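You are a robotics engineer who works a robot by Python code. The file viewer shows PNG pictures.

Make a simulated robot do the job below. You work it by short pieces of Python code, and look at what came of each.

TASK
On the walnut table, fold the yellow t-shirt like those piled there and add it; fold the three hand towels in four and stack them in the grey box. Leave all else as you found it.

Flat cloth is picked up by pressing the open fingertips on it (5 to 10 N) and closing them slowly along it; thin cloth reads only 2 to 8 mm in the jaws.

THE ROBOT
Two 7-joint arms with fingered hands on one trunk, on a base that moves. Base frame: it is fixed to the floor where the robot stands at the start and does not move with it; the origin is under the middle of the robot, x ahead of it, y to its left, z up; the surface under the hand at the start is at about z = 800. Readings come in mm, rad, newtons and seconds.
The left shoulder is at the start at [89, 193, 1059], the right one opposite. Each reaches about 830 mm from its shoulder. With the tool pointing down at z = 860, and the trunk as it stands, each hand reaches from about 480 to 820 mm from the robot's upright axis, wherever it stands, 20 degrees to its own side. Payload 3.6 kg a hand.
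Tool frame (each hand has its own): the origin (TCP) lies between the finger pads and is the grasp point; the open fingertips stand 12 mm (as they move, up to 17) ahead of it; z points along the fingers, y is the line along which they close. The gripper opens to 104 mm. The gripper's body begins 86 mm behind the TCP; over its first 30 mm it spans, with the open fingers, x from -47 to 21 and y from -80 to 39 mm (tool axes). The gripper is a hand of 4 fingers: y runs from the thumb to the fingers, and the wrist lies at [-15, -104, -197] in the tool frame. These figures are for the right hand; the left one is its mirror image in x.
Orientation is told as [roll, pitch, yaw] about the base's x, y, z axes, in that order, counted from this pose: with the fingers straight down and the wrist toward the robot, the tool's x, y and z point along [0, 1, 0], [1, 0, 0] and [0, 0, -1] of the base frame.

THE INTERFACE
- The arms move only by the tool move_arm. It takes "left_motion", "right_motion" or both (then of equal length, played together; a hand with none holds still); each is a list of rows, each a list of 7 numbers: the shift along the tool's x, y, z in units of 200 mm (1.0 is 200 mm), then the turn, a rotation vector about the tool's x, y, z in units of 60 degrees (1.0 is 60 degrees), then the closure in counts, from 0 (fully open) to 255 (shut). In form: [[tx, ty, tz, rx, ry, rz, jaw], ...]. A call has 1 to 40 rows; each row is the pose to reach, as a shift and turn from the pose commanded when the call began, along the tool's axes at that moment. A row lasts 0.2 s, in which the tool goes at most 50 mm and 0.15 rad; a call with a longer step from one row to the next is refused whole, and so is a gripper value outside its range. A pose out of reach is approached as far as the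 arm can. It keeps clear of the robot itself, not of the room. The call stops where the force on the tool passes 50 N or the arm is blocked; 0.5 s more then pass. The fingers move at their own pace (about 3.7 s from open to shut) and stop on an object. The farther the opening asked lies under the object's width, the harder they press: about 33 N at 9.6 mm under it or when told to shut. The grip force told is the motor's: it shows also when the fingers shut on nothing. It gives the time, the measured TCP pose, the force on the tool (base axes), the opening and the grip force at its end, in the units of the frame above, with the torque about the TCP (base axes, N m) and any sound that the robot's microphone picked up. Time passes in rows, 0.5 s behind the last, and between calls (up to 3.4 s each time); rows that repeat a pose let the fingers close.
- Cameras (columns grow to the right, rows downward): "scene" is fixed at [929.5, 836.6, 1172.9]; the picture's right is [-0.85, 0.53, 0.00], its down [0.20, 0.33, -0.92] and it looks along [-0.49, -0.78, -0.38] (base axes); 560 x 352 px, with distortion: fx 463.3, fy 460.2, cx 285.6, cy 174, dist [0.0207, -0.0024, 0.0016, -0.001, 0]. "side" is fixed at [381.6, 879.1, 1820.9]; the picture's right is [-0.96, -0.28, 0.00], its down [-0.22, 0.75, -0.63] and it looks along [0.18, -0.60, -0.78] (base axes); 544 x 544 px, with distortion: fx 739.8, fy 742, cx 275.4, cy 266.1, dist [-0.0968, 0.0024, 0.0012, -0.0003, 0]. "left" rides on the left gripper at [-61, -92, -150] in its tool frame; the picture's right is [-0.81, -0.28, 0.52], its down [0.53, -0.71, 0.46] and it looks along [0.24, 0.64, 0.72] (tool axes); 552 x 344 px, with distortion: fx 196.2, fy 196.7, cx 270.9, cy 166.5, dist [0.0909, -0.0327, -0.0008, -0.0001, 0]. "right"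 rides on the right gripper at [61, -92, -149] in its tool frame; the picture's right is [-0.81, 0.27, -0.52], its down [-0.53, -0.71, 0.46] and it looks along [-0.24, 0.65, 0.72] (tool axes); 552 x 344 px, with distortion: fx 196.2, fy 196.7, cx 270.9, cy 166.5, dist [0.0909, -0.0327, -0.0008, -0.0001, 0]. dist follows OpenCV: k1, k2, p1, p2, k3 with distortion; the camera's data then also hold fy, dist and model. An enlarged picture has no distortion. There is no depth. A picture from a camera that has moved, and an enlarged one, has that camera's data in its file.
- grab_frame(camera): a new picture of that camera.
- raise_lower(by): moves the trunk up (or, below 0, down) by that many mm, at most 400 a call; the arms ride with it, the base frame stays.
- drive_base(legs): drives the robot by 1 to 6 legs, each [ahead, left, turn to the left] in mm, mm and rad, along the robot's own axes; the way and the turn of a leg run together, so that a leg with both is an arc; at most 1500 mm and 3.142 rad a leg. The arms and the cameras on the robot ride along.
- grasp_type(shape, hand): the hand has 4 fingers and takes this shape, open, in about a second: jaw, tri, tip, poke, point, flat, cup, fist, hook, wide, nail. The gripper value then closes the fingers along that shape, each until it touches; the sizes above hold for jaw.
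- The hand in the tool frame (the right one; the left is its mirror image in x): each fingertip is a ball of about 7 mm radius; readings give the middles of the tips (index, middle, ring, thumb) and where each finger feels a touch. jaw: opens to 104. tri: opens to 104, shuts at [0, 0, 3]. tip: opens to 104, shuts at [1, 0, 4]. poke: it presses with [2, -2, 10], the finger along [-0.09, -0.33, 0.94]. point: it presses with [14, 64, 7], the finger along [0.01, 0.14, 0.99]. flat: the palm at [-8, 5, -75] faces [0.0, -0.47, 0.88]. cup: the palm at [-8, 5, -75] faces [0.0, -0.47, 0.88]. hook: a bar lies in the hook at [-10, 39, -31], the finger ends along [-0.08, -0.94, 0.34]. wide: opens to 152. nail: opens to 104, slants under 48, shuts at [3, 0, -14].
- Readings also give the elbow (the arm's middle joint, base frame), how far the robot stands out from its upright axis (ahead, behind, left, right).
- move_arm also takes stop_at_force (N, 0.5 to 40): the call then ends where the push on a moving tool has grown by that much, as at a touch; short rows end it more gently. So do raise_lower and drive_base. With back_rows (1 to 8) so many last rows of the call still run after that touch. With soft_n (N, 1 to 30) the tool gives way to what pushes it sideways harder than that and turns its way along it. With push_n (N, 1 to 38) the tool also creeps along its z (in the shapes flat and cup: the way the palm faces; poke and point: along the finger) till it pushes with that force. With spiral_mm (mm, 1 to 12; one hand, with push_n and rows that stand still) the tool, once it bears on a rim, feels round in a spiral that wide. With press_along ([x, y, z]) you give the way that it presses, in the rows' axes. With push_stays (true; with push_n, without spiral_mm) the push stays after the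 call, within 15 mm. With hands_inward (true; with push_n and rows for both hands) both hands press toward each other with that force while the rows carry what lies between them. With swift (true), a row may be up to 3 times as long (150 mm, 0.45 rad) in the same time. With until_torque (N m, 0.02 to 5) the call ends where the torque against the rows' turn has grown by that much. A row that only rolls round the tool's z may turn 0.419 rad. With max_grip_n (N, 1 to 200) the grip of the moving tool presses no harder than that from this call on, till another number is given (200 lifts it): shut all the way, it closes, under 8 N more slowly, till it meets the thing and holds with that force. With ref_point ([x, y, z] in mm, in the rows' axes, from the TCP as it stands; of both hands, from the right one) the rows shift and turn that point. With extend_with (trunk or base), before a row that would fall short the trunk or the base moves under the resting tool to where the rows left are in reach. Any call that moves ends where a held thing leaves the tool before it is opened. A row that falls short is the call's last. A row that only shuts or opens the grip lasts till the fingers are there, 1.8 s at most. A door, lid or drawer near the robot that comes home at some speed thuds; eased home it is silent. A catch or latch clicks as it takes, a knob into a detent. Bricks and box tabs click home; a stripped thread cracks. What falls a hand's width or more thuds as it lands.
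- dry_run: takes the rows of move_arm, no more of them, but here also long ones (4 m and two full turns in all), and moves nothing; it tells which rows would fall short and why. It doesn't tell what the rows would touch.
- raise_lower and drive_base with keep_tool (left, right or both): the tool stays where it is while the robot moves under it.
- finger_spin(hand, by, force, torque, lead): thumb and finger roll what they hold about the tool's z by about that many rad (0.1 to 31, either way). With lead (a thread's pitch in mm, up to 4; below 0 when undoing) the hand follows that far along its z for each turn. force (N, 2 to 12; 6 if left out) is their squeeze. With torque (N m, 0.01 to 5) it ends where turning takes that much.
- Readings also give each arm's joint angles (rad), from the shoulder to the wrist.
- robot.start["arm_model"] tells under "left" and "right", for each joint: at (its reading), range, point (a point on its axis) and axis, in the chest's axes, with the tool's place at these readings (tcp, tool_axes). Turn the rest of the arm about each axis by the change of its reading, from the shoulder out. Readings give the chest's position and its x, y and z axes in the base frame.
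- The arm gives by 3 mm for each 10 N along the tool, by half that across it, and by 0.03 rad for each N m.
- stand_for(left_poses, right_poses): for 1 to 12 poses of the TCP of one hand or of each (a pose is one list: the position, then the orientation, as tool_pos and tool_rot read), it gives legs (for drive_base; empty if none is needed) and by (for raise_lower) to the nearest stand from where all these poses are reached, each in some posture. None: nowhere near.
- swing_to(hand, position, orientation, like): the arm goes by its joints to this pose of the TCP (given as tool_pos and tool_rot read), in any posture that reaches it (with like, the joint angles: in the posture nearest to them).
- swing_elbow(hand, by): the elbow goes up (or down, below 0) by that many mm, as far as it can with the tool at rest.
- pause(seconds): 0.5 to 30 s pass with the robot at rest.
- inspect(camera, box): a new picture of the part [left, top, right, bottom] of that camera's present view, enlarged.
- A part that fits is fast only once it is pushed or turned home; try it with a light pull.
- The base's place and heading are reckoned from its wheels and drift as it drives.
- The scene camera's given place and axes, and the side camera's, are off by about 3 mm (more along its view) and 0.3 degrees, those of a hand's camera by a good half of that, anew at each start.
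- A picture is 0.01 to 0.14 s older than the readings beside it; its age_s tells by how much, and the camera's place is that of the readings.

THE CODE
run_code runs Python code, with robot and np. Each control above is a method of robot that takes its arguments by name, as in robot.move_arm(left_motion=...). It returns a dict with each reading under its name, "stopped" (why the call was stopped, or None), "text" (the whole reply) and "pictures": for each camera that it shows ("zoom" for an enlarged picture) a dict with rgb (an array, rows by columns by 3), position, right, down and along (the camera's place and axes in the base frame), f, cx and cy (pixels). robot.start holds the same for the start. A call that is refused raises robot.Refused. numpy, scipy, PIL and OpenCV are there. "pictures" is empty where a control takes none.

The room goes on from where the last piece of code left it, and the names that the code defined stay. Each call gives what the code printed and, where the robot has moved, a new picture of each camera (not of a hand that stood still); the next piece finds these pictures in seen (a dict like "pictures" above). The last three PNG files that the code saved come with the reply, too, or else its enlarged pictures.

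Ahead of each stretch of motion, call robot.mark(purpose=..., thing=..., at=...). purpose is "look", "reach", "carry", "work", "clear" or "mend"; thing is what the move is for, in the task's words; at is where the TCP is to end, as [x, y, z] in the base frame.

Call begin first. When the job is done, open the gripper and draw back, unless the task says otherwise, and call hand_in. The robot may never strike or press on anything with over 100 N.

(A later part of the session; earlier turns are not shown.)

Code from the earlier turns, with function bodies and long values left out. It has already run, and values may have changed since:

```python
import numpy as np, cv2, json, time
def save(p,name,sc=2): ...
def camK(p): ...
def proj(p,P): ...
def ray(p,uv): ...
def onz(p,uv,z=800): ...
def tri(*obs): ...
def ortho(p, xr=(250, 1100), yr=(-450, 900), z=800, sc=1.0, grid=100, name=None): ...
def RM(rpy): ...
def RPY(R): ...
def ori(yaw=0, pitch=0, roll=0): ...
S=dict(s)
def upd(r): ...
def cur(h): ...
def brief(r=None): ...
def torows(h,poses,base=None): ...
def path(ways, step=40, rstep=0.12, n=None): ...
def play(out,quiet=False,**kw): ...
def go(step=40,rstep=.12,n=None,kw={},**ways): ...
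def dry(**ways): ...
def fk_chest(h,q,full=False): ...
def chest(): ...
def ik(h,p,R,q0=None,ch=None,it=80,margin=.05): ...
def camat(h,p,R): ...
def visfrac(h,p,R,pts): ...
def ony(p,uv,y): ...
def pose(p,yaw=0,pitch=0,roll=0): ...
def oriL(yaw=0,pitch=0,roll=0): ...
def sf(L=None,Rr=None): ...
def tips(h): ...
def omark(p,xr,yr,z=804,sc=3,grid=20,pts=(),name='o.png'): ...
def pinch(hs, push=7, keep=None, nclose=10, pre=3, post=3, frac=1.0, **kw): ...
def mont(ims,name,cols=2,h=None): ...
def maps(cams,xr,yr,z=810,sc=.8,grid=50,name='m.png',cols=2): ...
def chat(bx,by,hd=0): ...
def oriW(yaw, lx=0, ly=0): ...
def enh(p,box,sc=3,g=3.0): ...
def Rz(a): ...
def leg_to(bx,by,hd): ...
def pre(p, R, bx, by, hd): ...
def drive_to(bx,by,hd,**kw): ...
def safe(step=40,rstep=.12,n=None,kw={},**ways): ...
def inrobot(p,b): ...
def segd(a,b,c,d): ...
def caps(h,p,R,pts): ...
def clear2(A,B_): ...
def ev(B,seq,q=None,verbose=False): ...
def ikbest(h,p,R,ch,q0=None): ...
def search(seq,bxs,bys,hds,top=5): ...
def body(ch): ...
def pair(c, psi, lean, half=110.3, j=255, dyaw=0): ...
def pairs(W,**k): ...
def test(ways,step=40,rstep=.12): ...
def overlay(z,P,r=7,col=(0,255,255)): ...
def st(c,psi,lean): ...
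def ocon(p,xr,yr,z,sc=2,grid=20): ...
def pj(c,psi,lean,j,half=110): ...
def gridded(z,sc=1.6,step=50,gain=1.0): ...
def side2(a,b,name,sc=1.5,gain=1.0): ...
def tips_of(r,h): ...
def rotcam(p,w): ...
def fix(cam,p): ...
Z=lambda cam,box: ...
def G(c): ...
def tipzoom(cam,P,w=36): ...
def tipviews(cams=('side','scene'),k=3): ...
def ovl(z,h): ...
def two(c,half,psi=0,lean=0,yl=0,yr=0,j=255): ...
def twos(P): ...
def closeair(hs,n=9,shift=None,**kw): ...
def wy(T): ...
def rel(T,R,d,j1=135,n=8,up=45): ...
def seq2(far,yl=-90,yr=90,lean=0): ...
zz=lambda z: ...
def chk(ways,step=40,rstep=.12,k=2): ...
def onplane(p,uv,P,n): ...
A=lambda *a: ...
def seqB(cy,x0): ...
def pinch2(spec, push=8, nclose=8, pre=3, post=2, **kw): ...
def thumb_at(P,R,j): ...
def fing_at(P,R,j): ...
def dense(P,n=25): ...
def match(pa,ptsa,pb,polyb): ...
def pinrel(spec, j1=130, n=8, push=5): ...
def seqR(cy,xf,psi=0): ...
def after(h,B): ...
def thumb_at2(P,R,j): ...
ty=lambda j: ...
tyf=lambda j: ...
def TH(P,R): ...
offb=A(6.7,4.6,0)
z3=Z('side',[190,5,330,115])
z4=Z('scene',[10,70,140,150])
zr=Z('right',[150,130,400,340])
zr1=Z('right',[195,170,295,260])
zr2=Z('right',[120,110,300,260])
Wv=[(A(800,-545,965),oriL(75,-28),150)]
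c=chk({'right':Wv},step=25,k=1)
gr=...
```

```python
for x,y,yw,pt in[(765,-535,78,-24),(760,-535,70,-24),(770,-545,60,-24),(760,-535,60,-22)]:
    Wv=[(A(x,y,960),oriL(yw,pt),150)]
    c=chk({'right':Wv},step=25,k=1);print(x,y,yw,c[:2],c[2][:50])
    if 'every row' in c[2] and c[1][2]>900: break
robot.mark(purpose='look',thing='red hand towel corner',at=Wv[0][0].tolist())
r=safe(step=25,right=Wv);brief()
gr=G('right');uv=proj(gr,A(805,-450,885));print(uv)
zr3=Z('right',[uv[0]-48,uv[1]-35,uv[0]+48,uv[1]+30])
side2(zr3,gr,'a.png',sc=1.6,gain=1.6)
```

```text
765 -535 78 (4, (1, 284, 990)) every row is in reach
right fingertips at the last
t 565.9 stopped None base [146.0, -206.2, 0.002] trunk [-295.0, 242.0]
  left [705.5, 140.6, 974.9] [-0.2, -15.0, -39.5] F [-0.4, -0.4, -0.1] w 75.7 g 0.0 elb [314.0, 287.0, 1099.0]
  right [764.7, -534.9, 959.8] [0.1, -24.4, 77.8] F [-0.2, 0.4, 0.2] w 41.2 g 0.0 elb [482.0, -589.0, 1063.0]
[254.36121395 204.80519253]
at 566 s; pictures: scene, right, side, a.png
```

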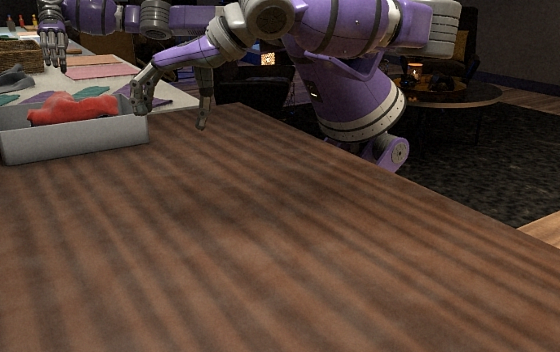

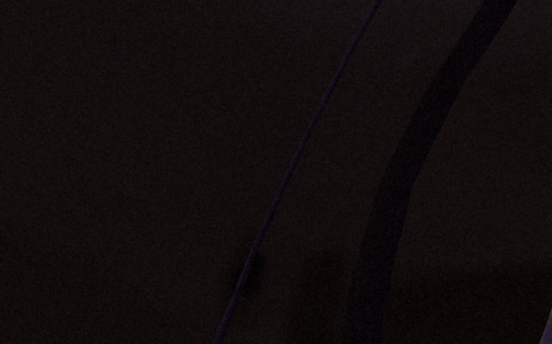

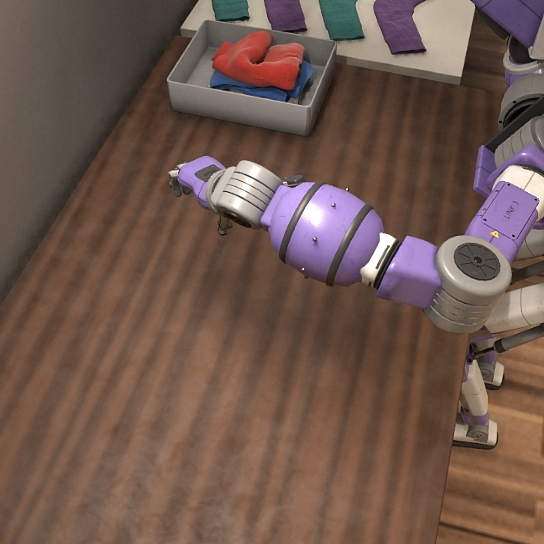

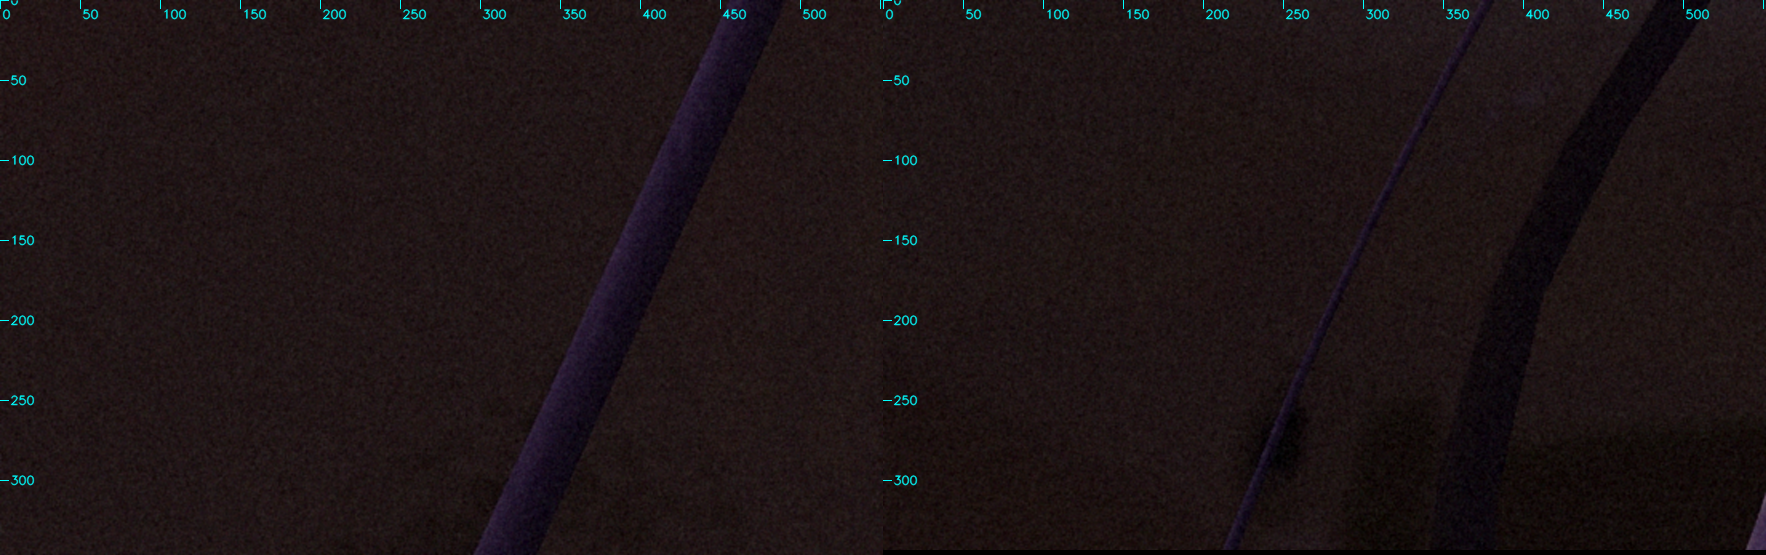

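```python
def camd(p,R,el):
    w=p+R@A(-15,-104,-197);c=p+R@A(61,-92,-149);d=(el-w)/np.linalg.norm(el-w);v_=c-w
    return round(float(np.linalg.norm(v_-d*(v_@d)))),round(float(v_@d))
print(camd(A(774,-380,1030),oriL(90,6),A(521,-503,1132)),camd(*cur('right'),A(482,-589,1063)),'|',camd(A(766,-471,975),oriL(60,-8),A(441,-633,1066)),camd(A(767,-334,966),oriL(80,0),A(509,-546,1077)),camd(A(773,-337,897),oriL(90,12),A(525,-511,1063)))
ch=chat(146,-206,0);q0=np.array(S['right_joint angles'])
for x,y,z,yw,pt,ro in[(765,-535,960,55,-24,0),(770,-545,955,50,-28,0),(770,-540,950,45,-30,0),(780,-545,950,45,-30,0),(760,-530,950,55,-30,0),(790,-540,950,40,-30,0)]:
    p=A(x,y,z);R=oriL(yw,pt,ro);qq,e,er,pts=ikbest('right',p,R,ch,q0);c=p+R@A(61,-92,-149);d=A(805,-450,885)-c
    print((x,y,z,yw,pt),round(e),camd(p,R,pts[3]),np.round(c),'az',round(np.degrees(np.arctan2(d[1],d[0]))),'el',round(np.degrees(np.arcsin(-d[2]/np.linalg.norm(d)))),np.round(qq,2))
```

```text
(26, 87) (32, 85) | (68, 60) (59, 69) (49, 76)
(765, -535, 960, 55, -24) 0 (70, 58) [ 632. -619. 1059.] az 44 el 36 [ 1.88  1.09 -0.97  1.18  2.18 -1.18 -1.01]
(770, -545, 955, 50, -28) 0 (76, 49) [ 626. -622. 1043.] az 44 el 33 [ 1.8   1.14 -0.94  1.23  2.23 -1.06 -1.01]
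(770, -540, 950, 45, -30) 0 (84, 35) [ 618. -606. 1033.] az 40 el 31 [ 1.73  1.2  -0.94  1.36  2.23 -0.89 -0.94]
(780, -545, 950, 45, -30) 0 (82, 38) [ 628. -611. 1033.] az 42 el 32 [ 1.75  1.17 -0.94  1.29  2.22 -0.93 -0.96]
(760, -530, 950, 55, -30) 0 (73, 53) [ 622. -621. 1033.] az 43 el 31 [ 1.75  1.13 -0.91  1.24  2.3  -1.1  -1.09]
(790, -540, 950, 40, -30) 0 (87, 26) [ 633. -592. 1033.] az 40 el 34 [ 1.77  1.18 -0.97  1.36  2.15 -0.81 -0.84]
at 566 s; pictures: none, as the robot has not moved
```

```python
r=safe(step=25,right=[(A(768,-546,950),oriL(59,-28),150)]);brief()
gr=G('right');uv=proj(gr,A(805,-450,885));print(uv)
zr3=Z('right',[uv[0]-48,uv[1]-35,uv[0]+48,uv[1]+30])
side2(zr3,gr,'a.png',sc=1.6,gain=1.6)
```

```text
t 567.0 stopped None base [146.0, -206.1, 0.002] trunk [-295.0, 242.0]
  left [705.4, 140.7, 974.8] [-0.2, -15.0, -39.5] F [0.0, -0.4, 0.1] w 75.7 g 0.0 elb [314.0, 287.0, 1100.0]
  right [767.7, -545.4, 950.5] [-0.1, -27.6, 58.9] F [0.0, 0.5, -0.1] w 41.2 g 0.0 elb [405.0, -657.0, 1027.0]
[234.4058954  187.99245672]
at 567 s; pictures: scene, right, side, a.png
```

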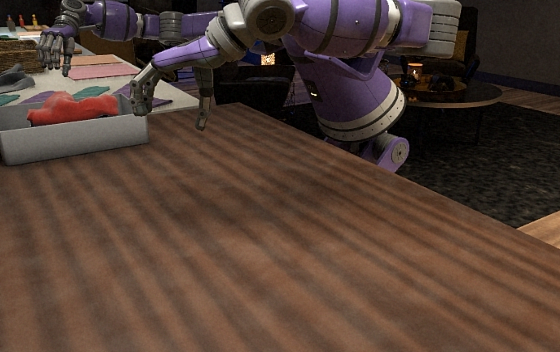

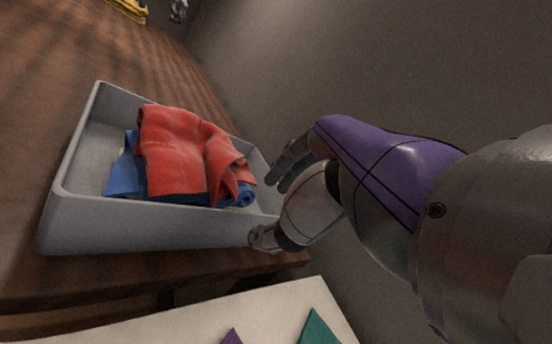

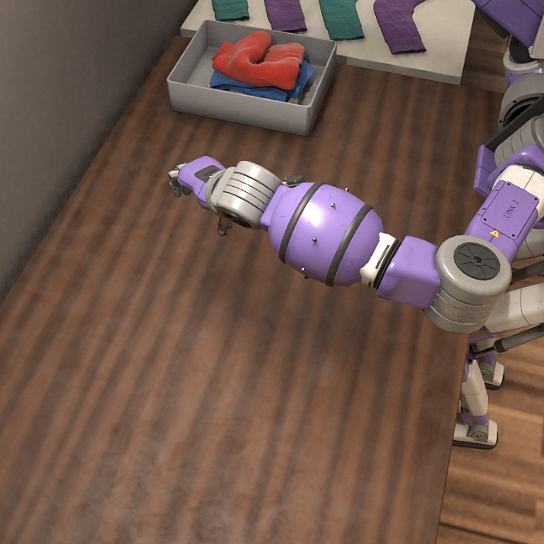

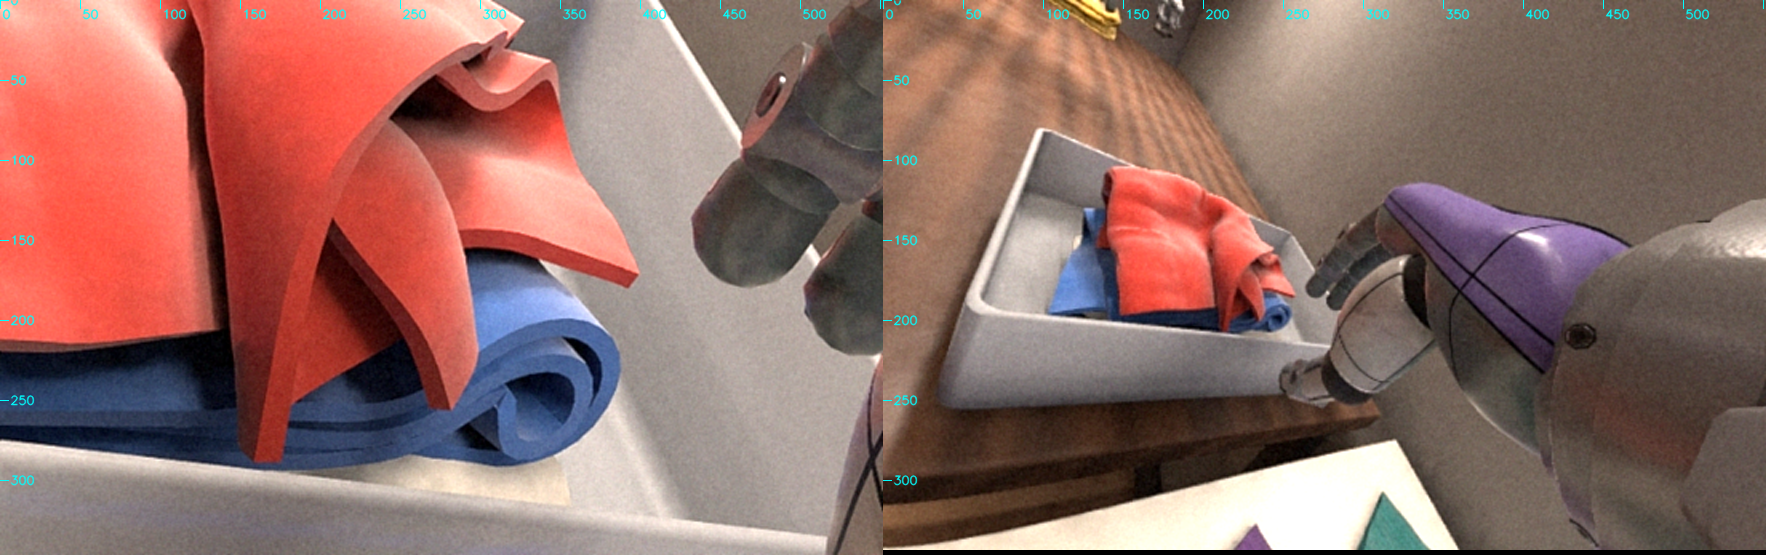

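```python
for nm,a,b in[('fin1 tip',(215,287),(167,288)),('fin2 tip',(306,230),(275,255)),('low corner',(415,138),(397,173)),('valley edge',(185,213),(120,207))]:
    X,e=tri((zr1,a),(zr3,b));print(nm,np.round(X),np.round(e[0],1))
print('fin1 far edge');match(zr3,[(170,260),(185,200),(203,150),(225,100),(260,58),(300,35)],zr1,[(217,287),(228,230),(245,182),(275,135),(312,92),(350,42)])
print('fin2 edge');match(zr3,[(208,143),(235,180),(258,205),(270,240)],zr1,[(255,160),(262,168),(285,197),(303,225),(310,240)])
print('mid edge');match(zr3,[(190,247),(220,228),(248,213)],zr1,[(225,235),(235,228),(282,200),(300,190)])
print('free edge');match(zr3,[(10,220),(60,216),(100,211),(135,207)],zr1,[(0,280),(100,252),(170,222),(200,205)])
print('ridge',tri((z3,(285,163)),(z4,(215,93)))[0]-offb,tri((z3,(205,235)),(z4,(215,135)))[0]-offb)
zb=Z('right',[215,180,265,215]);zb2=Z('right',[190,110,265,170]);side2(zb,zb2,'a.png',sc=1.5,gain=1.7)
```

```text
fin1 tip [ 776. -473.  865.] 0.3
fin2 tip [ 816. -456.  865.] 0.2
low corner [ 868. -424.  880.] 0.3
valley edge [ 768. -449.  867.] 0.2
fin1 far edge
(170, 260) [ 790. -450.  853.] 0.4 [228. 230.]
(185, 200) [ 774. -461.  884.] 0.1 [228. 230.]
(203, 150) [ 780. -447.  890.] 0.1 [245. 182.]
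(225, 100) [ 777. -446.  906.] 0.1 [260. 158.]
(260, 58) [ 788. -433.  913.] 0.0 [294. 114.]
(300, 35) [ 814. -408.  910.] 0.1 [337.  59.]
fin2 edge
(208, 143) [ 788. -437.  885.] 0.2 [255. 160.]
(235, 180) [ 797. -444.  880.] 0.2 [275. 185.]
(258, 205) [ 803. -452.  879.] 0.1 [291. 206.]
(270, 240) [ 812. -454.  869.] 0.2 [302. 223.]
mid edge
(190, 247) [ 792. -451.  859.] 0.1 [239. 226.]
(220, 228) [ 799. -449.  866.] 0.1 [262. 212.]
(248, 213) [ 807. -445.  870.] 0.1 [286. 198.]
free edge
(10, 220) [ 736. -462.  870.] 0.2 [ 92. 254.]
(60, 216) [ 750. -457.  868.] 0.1 [135. 237.]
(100, 211) [ 760. -453.  869.] 0.3 [164. 224.]
(135, 207) [ 773. -446.  866.] 0.1 [198. 206.]
ridge [ 789.6778475  -443.19788556  907.70661389] [ 806.38738358 -362.52917467  905.98359447]
at 567 s; pictures: a.png
```

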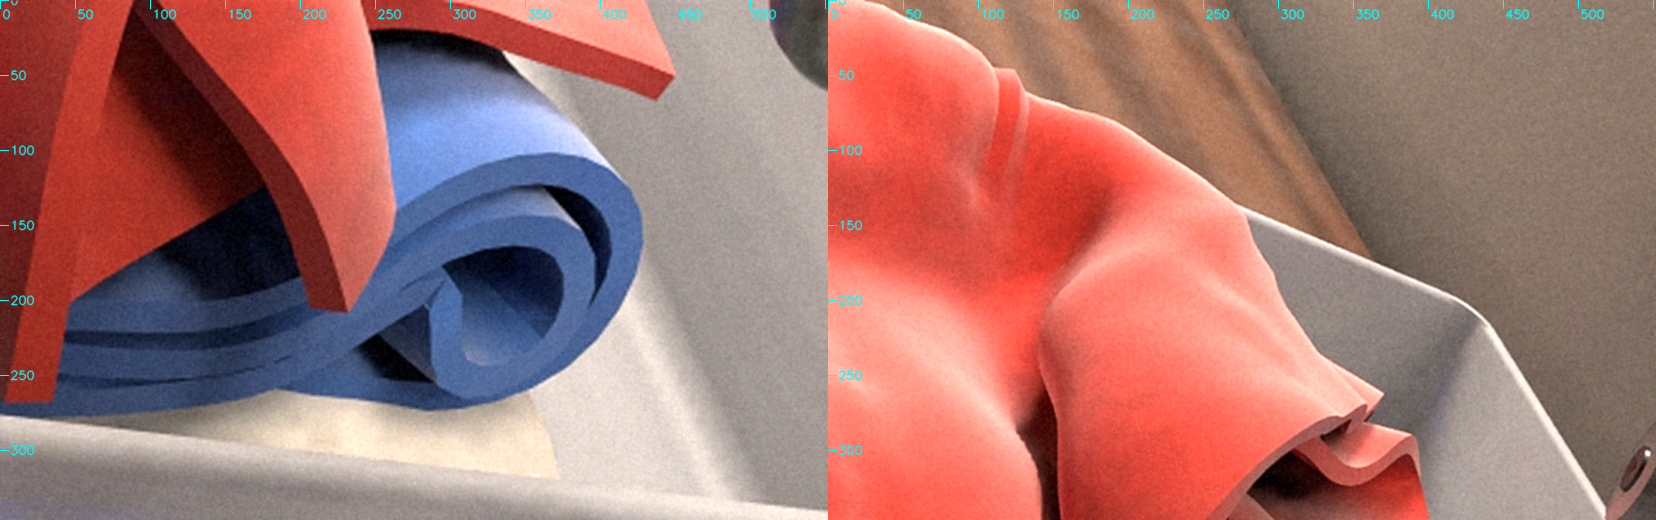

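```python
def seq2(xl,xr,yl=-80,yr=95):
    return [{'left':(A(xl,y,z),oriL(yl,pl_)),'right':(A(xr,y,z),oriL(yr,-pl_))} for y,z,pl_ in[(-335,885,0),(-380,1030,-10),(-450,985,-15),(-340,895,-5)]]
for B in[(146,-206,0),(140,-200,-15),(130,-190,-25),(120,-180,-35),(130,-120,-35),(130,-100,-45)]:
    print(B,ev(B,seq2(822,715)),ev(B,seq2(822,715,-70,85)))
Lp=[[822,y,z,0,np.radians(p_),np.radians(-80)] for y,z,p_ in[(-335,885,0),(-380,1030,-10),(-450,985,-15)]]
print(robot.stand_for(left_poses=Lp)['text'])
```

```text
(146, -206, 0) (53, 7, 977) (32, 1, 979)
(140, -200, -15) (1, 8, 983) (0, 1, 979)
(130, -190, -25) (31, 8, 987) (20, 1, 990)
(120, -180, -35) (78, 8, 988) (59, 1, 991)
(130, -120, -35) (69, 8, 989) (63, 1, 992)
(130, -100, -45) (97, 8, 991) (107, 1, 994)
legs: [[0.0, 0.0, -1.047]]
by: 100.0
at 567 s; pictures: scene, side
```

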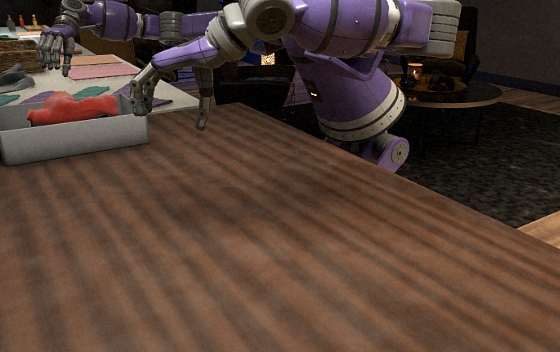

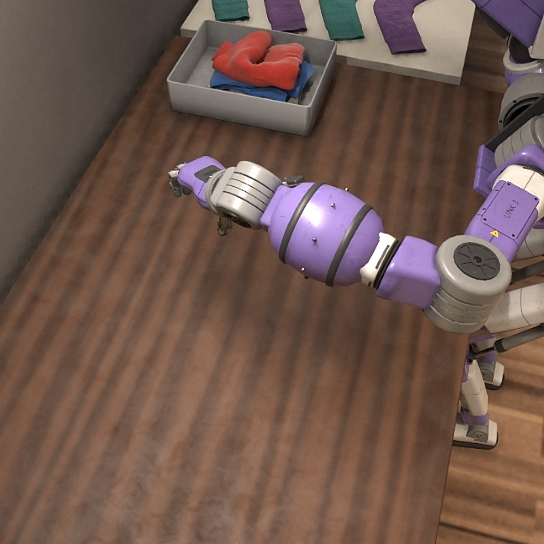

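```python
zr4=Z('right',[115,95,215,205])
side2(zr2,zr4,'a.png',sc=1.6,gain=1.5)
z3=Z('side',[205,20,315,105]);z4=Z('scene',[20,80,130,135])
side2(z3,z4,'b.png',sc=1.6,gain=1.4)
gl=Z('left',[345,0,485,85]);side2(gl,gl,'c.png',sc=1.5,gain=1.5)
```

```text
at 567 s; pictures: a.png, b.png, c.png
```

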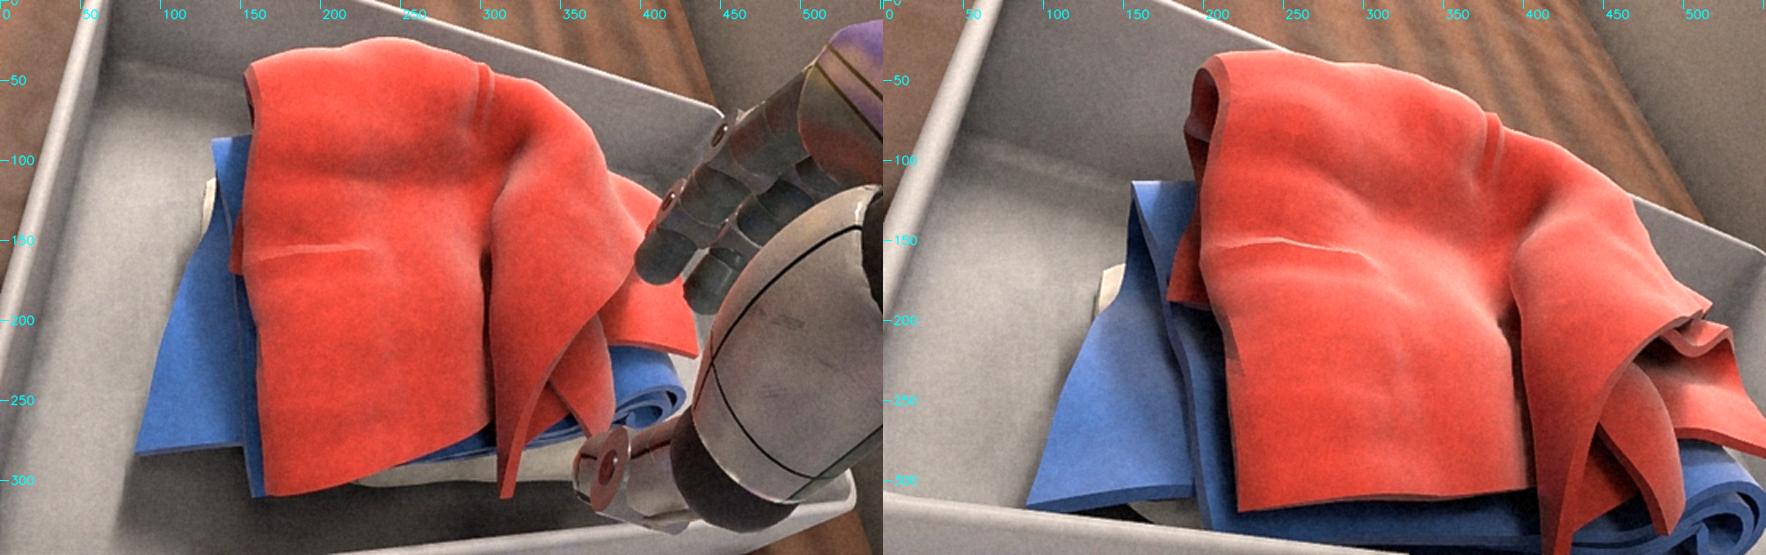

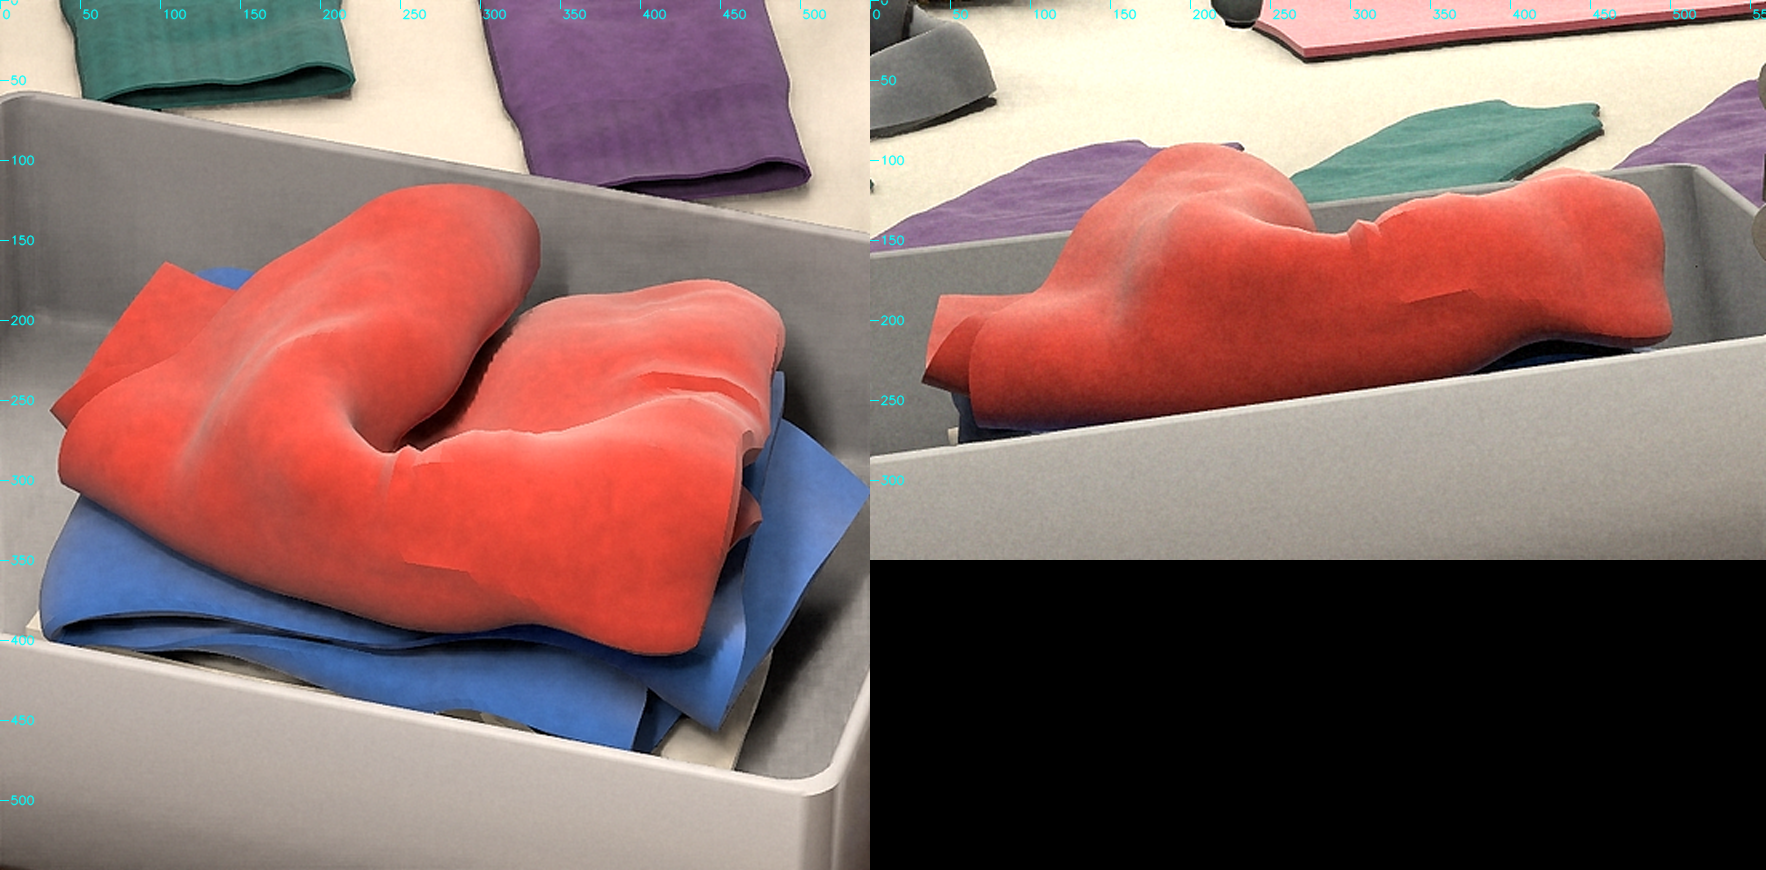

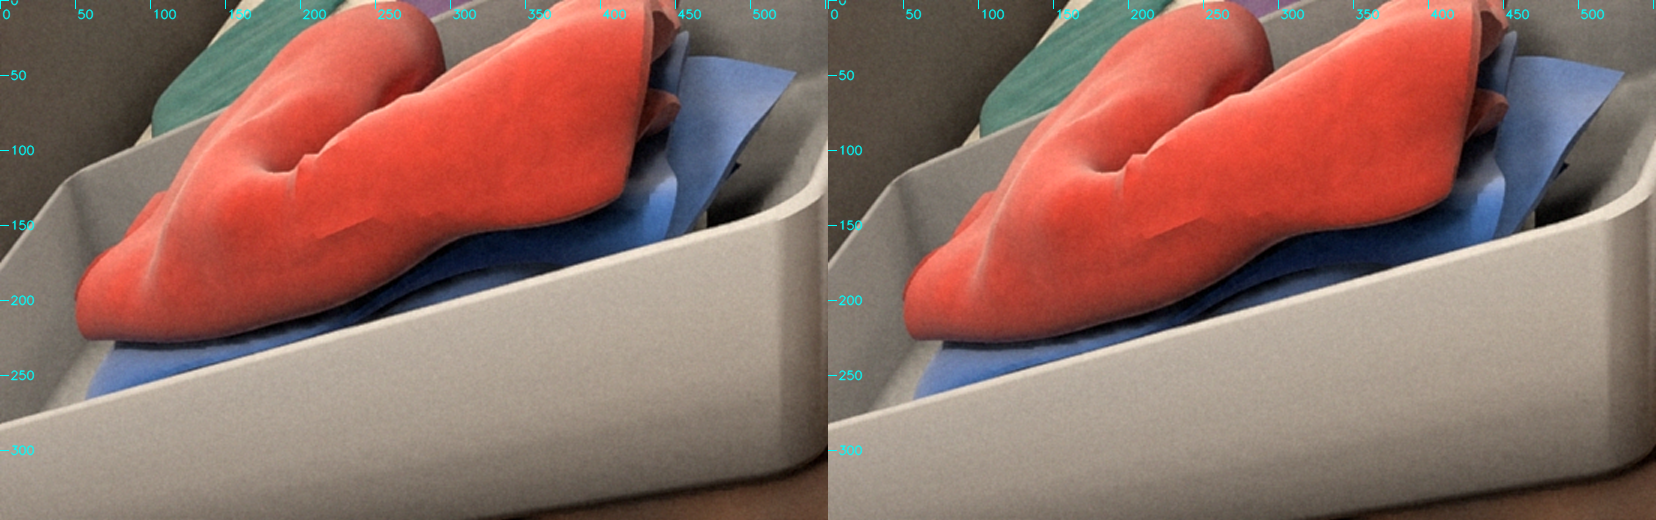

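```python
for nm,a,b in[('top free corner',(167,308),(223,318)),('mid',(153,163),(200,155)),('ridge near',(155,42),(208,36)),('low corner near',(144,170),(180,187)),('old crease',(301,40),(381,72)),('blue corner',(85,284),(91,318))]:
    X,e=tri((zr2,a),(zr4,b));print(nm,np.round(X),np.round(e[0],1))
for nm,a,b in[('bulge near corner',(430,400),(498,205)),('ridge near',(457,272),(490,130)),('old crease',(255,279),(305,140)),('fold far end',(40,297),(66,262)),('kink far',(32,256),(33,238)),('low far corner',(104,164),(44,184)),('pinch mark',(292,355),(378,182))]:
    X,e=tri((z3,a),(z4,b));print(nm,np.round(X-offb),np.round(e[0],1))
for nm,a,b in[('bulge near corner',(430,400),(412,130)),('old crease',(255,279),(205,103)),('fold far end',(40,297),(55,222)),('low corner near',(475,325),(452,70))]:
    X,e=tri((z3,a),(gl,b));print('SL',nm,np.round(X),np.round(e[0],1))
```

```text
top free corner [ 702. -465.  863.] 0.5
mid [ 689. -398.  882.] 0.8
ridge near [ 684. -336.  903.] 0.5
low corner near [ 688. -389.  859.] 0.3
old crease [ 767. -311.  910.] 0.3
blue corner [ 670. -442.  832.] 0.2
bulge near corner [ 688. -318.  868.] 2.3
ridge near [ 684. -358.  899.] 8.6
old crease [ 766. -326.  907.] 2.2
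fold far end [ 871. -348.  861.] 3.2
kink far [ 881. -365.  869.] 2.6
low far corner [ 869. -428.  878.] 2.0
pinch mark [ 743. -302.  891.] 3.0
SL bulge near corner [ 696. -334.  855.] 5.4
SL old crease [ 775. -337.  900.] 3.9
SL fold far end [ 884. -361.  853.] 3.2
SL low corner near [ 693. -396.  849.] 5.1
at 567 s; pictures: none, as the robot has not moved
```

```python
def seq3(xl=824,xr=716,yl=-88,yr=92):
    return [{'left':(A(xl,y,z),oriL(yl,pl_)),'right':(A(xr,y,z),oriL(yr,-pl_))} for y,z,pl_ in[(-335,880,-5),(-380,1025,-8),(-450,1025,-8),(-450,975,-8),(-340,890,-5)]]
res=[]
for bx in(130,145):
    for by in(-165,-185,-200):
        for hd in(-10,-13,-16,-19):
            res.append((ev((bx,by,hd),seq3()),bx,by,hd))
res.sort(key=lambda a:a[0][0])
for a in res[:12]: print(a)
print(ev((145,-185,-16),seq3(),verbose=True))
```

```text
((22, 13, 965), 145, -200, -19)
((29, 13, 982), 145, -185, -19)
((32, 13, 983), 145, -200, -16)
((34, 13, 985), 130, -200, -19)
((37, 13, 984), 145, -165, -19)
((38, 13, 985), 145, -185, -16)
((41, 13, 987), 130, -185, -19)
((42, 13, 984), 145, -200, -13)
((44, 13, 989), 130, -200, -16)
((47, 13, 987), 145, -165, -16)
((48, 13, 984), 145, -185, -13)
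((49, 12, 990), 130, -165, -19)
left [ 824. -335.  880.] 1 [ 2.1   0.27 -1.33  0.68  1.93 -1.19 -0.95] [ 592.  -56. 1050.] 226
right [ 716. -335.  880.] 0 [ 2.1   0.21 -1.34  0.95  1.9  -1.48 -1.16] [ 463. -517. 1051.] 218
  arms 13
left [ 824. -380. 1025.] 10 [ 2.39 -0.07 -1.23  0.08  1.96 -1.42 -1.07] [ 556. -153. 1142.] 109
right [ 716. -380. 1025.] 0 [ 2.38  0.14 -1.29  0.66  1.96 -1.78 -1.22] [ 463. -493. 1139.] 151
  arms 13
left [ 824. -450. 1025.] 35 [ 2.37 -0.17 -1.24  0.08  1.95 -1.33 -1.  ] [ 542. -182. 1136.] 94
right [ 716. -450. 1025.] 0 [ 2.4   0.16 -1.31  0.44  1.93 -1.87 -1.43] [ 459. -498. 1145.] 150
  arms 13
left [ 824. -450.  975.] 28 [ 2.29 -0.17 -1.23  0.09  1.93 -1.27 -1.05] [ 546. -183. 1112.] 113
right [ 716. -450.  975.] 0 [ 2.3   0.26 -1.31  0.67  1.93 -1.77 -1.36] [ 453. -530. 1111.] 191
  arms 13
left [ 824. -340.  890.] 1 [ 2.12  0.25 -1.32  0.65  1.93 -1.2  -0.95] [ 591.  -62. 1055.] 222
right [ 716. -340.  890.] 0 [ 2.12  0.22 -1.33  0.94  1.9  -1.5  -1.16] [ 462. -518. 1056.] 217
  arms 13
(38, 13, 985)
at 567 s; pictures: none, as the robot has not moved
```

```python
def seq3(xl=822,xr=716,yl=-82,yr=92):
    return [{'left':(A(xl,y,z),oriL(yl,pl_)),'right':(A(xr,y,z),oriL(yr,pr_))} for y,z,pl_,pr_ in[(-338,880,-5,0),(-380,1020,-20,3),(-440,1022,-24,3),(-445,975,-24,5),(-340,890,-12,10)]]
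res=[]
for bx in(130,145):
    for by in(-170,-185,-200):
        for hd in(-10,-13,-16,-19):
            res.append((ev((bx,by,hd),seq3()),bx,by,hd))
res.sort(key=lambda a:a[0][0])
for a in res[:16]: print(a)
print(ev((143,-190,-16),seq3(),verbose=True))
```

```text
((0, 9, 972), 145, -170, -16)
((0, 9, 971), 145, -185, -16)
((0, 9, 972), 145, -200, -13)
((1, 9, 973), 145, -185, -13)
((1, 9, 970), 145, -200, -16)
((2, 9, 970), 145, -200, -19)
((3, 9, 957), 145, -200, -10)
((4, 9, 975), 145, -170, -13)
((4, 9, 970), 145, -185, -19)
((5, 9, 977), 130, -200, -13)
((5, 9, 973), 130, -200, -16)
((8, 9, 974), 130, -185, -16)
((8, 9, 971), 145, -170, -19)
((9, 9, 976), 145, -185, -10)
((13, 9, 977), 130, -170, -16)
((13, 9, 979), 130, -185, -13)
left [ 822. -338.  880.] 0 [ 2.09  0.33 -1.35  0.83  1.87 -1.1  -0.78] [ 591.  -40. 1047.] 235
right [ 716. -338.  880.] 0 [ 2.08  0.22 -1.31  0.92  1.95 -1.47 -1.2 ] [ 459. -524. 1045.] 220
  arms 11
left [ 822. -380. 1020.] 0 [ 2.22  0.3  -1.21  0.8   1.98 -1.1  -0.75] [ 590.  -48. 1091.] 211
right [ 716. -380. 1020.] 0 [ 2.35  0.16 -1.27  0.65  2.01 -1.75 -1.23] [ 461. -503. 1130.] 159
  arms 14
left [ 822. -440. 1022.] 0 [ 2.23  0.13 -1.18  0.59  2.   -1.04 -0.83] [ 582. -102. 1093.] 179
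right [ 716. -440. 1022.] 0 [ 2.38  0.16 -1.28  0.44  1.99 -1.86 -1.42] [ 459. -504. 1139.] 154
  arms 16
left [ 822. -445.  975.] 0 [ 2.14  0.15 -1.19  0.65  1.98 -0.97 -0.86] [ 584.  -97. 1065.] 200
right [ 716. -445.  975.] 0 [ 2.29  0.25 -1.3   0.64  1.96 -1.76 -1.37] [ 453. -532. 1109.] 190
  arms 15
left [ 822. -340.  890.] 0 [ 2.05  0.4  -1.29  0.92  1.91 -1.03 -0.8 ] [ 590.  -18. 1036.] 245
right [ 716. -340.  890.] 0 [ 2.15  0.18 -1.38  0.94  1.87 -1.51 -1.12] [ 465. -511. 1066.] 205
  arms 9
(0, 9, 971)
at 567 s; pictures: none, as the robot has not moved
```

```python
robot.mark(purpose='mend',thing='red hand towel',at=[768,-335,880])
print(after('right',(145,-188,-15))[0],after('left',(145,-188,-15))[0])
r=drive_to(145,-188,-15);brief()
RL=oriL(-84,-5);RR=oriL(92,0)
W={'left':[(A(800,-120,985),oriL(-68,-12),100),(A(822,-280,975),oriL(-82,-8),120),(A(822,-335,945),RL,125)],'right':[(A(680,-560,975),oriL(60,-18),140),(A(708,-390,975),oriL(85,-4),128),(A(712,-332,950),RR,125)]}
print(chk(W,step=30,k=1))
```

```text
[ 656.72046659 -677.67085279  950.5       ] [7.75476491e+02 9.39128463e-01 9.74800000e+02]
>> ['stops so far: 1']
t 568.5 stopped None base [142.7, -192.9, -0.25] trunk [-295.0, 241.0]
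  left [773.4, 6.0, 975.0] [-0.2, -15.0, -54.1] F [-0.1, -0.5, 0.0] w 75.7 g 0.0 elb [431.0, 246.0, 1100.0]
  right [661.0, -673.8, 950.3] [-0.1, -27.7, 44.5] F [-0.1, 0.3, 0.4] w 41.2 g 0.1 elb [282.0, -691.0, 1027.0]
(14, (1, 15, 965), 'every row is in reach\nleft fingertips at the last pose, as now bent (base frame): [[821.0, -378.0, 944.0], [838.0, -377.0, 944.0], [855.0, -375.0, 948.0], [818.0, -290.0, 938.0]]\nright fingertips at the last pose, as now bent (base frame): [[706.0, -304.0, 946.0], [722.0, -303.0, 946.0], [739.0, -302.0, 950.0], [713.0, -361.0, 947.0]]')
at 569 s; pictures: scene, right, left, side
```

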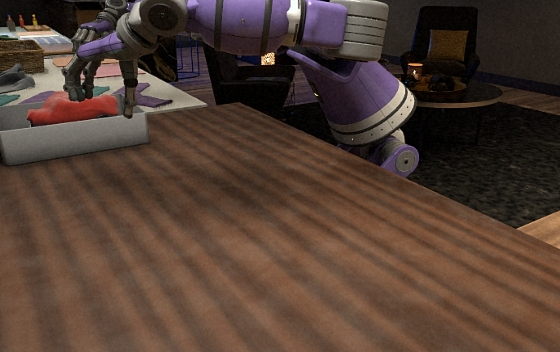

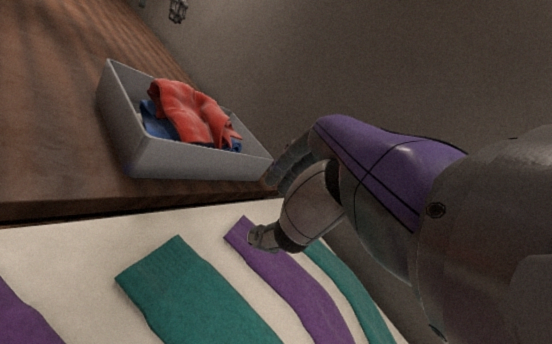

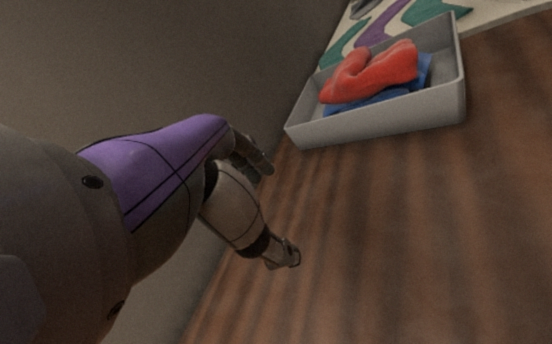

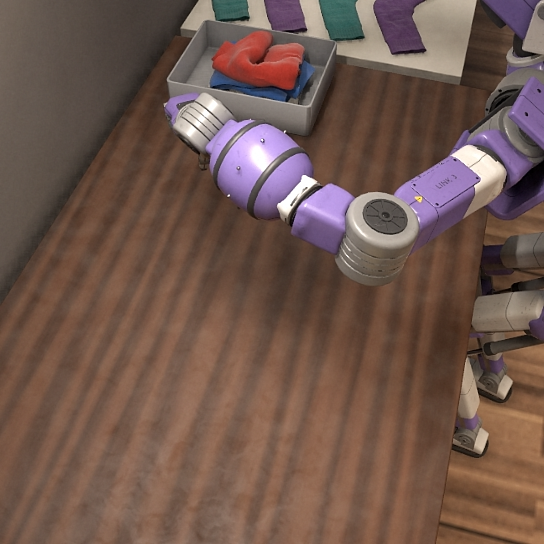

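```python
W2={h:list(w) for h,w in W.items()}
for y,z,pl_,pr_ in[(-338,878,-5,0),(-350,960,-14,0),(-380,1020,-20,3),(-440,1022,-24,3),(-445,975,-24,5),(-340,890,-12,10)]:
    W2['left'].append((A(822,y,z),oriL(-84,pl_),255));W2['right'].append((A(712,y,z),oriL(92,pr_),255))
c=chk(W2,step=40,k=1);print(c)
if 'every row' in c[2]:
    robot.mark(purpose='mend',thing='red hand towel',at=[767,-333,947])
    r=safe(step=30,**W);brief()
    gl=G('left');gr=G('right')
    z4=Z('scene',[10,50,150,150])
    mont([gridded(gl,1.3,gain=1.3),gridded(gr,1.3,gain=1.4),gridded(z4,1.3,gain=1.3),gridded(Z('side',[170,0,340,140]),1.0,gain=1.3)],'a.png')
    maps([gl,gr],(610,960),(-520,-240),z=877,sc=2)
```

```text
(27, (1, 14, 966), 'every row is in reach\nleft fingertips at the last pose, as now bent (base frame): [[821.0, -383.0, 895.0], [838.0, -381.0, 895.0], [855.0, -380.0, 899.0], [818.0, -297.0, 877.0]]\nright fingertips at the last pose, as now bent (base frame): [[706.0, -313.0, 881.0], [723.0, -312.0, 881.0], [739.0, -311.0, 885.0], [713.0, -369.0, 892.0]]')
t 572.4 stopped None base [142.7, -192.8, -0.25] trunk [-295.0, 241.0]
  left [822.5, -334.3, 945.2] [-0.1, -4.8, -84.0] F [-0.2, -0.2, -0.1] w 52.7 g 0.1 elb [584.0, -54.0, 1115.0]
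  right [712.4, -332.4, 950.1] [-0.2, 0.0, 92.0] F [0.2, 0.1, -0.1] w 51.5 g 0.1 elb [465.0, -528.0, 1077.0]
at 572 s; pictures: scene, right, left, side, a.png, m.png
```

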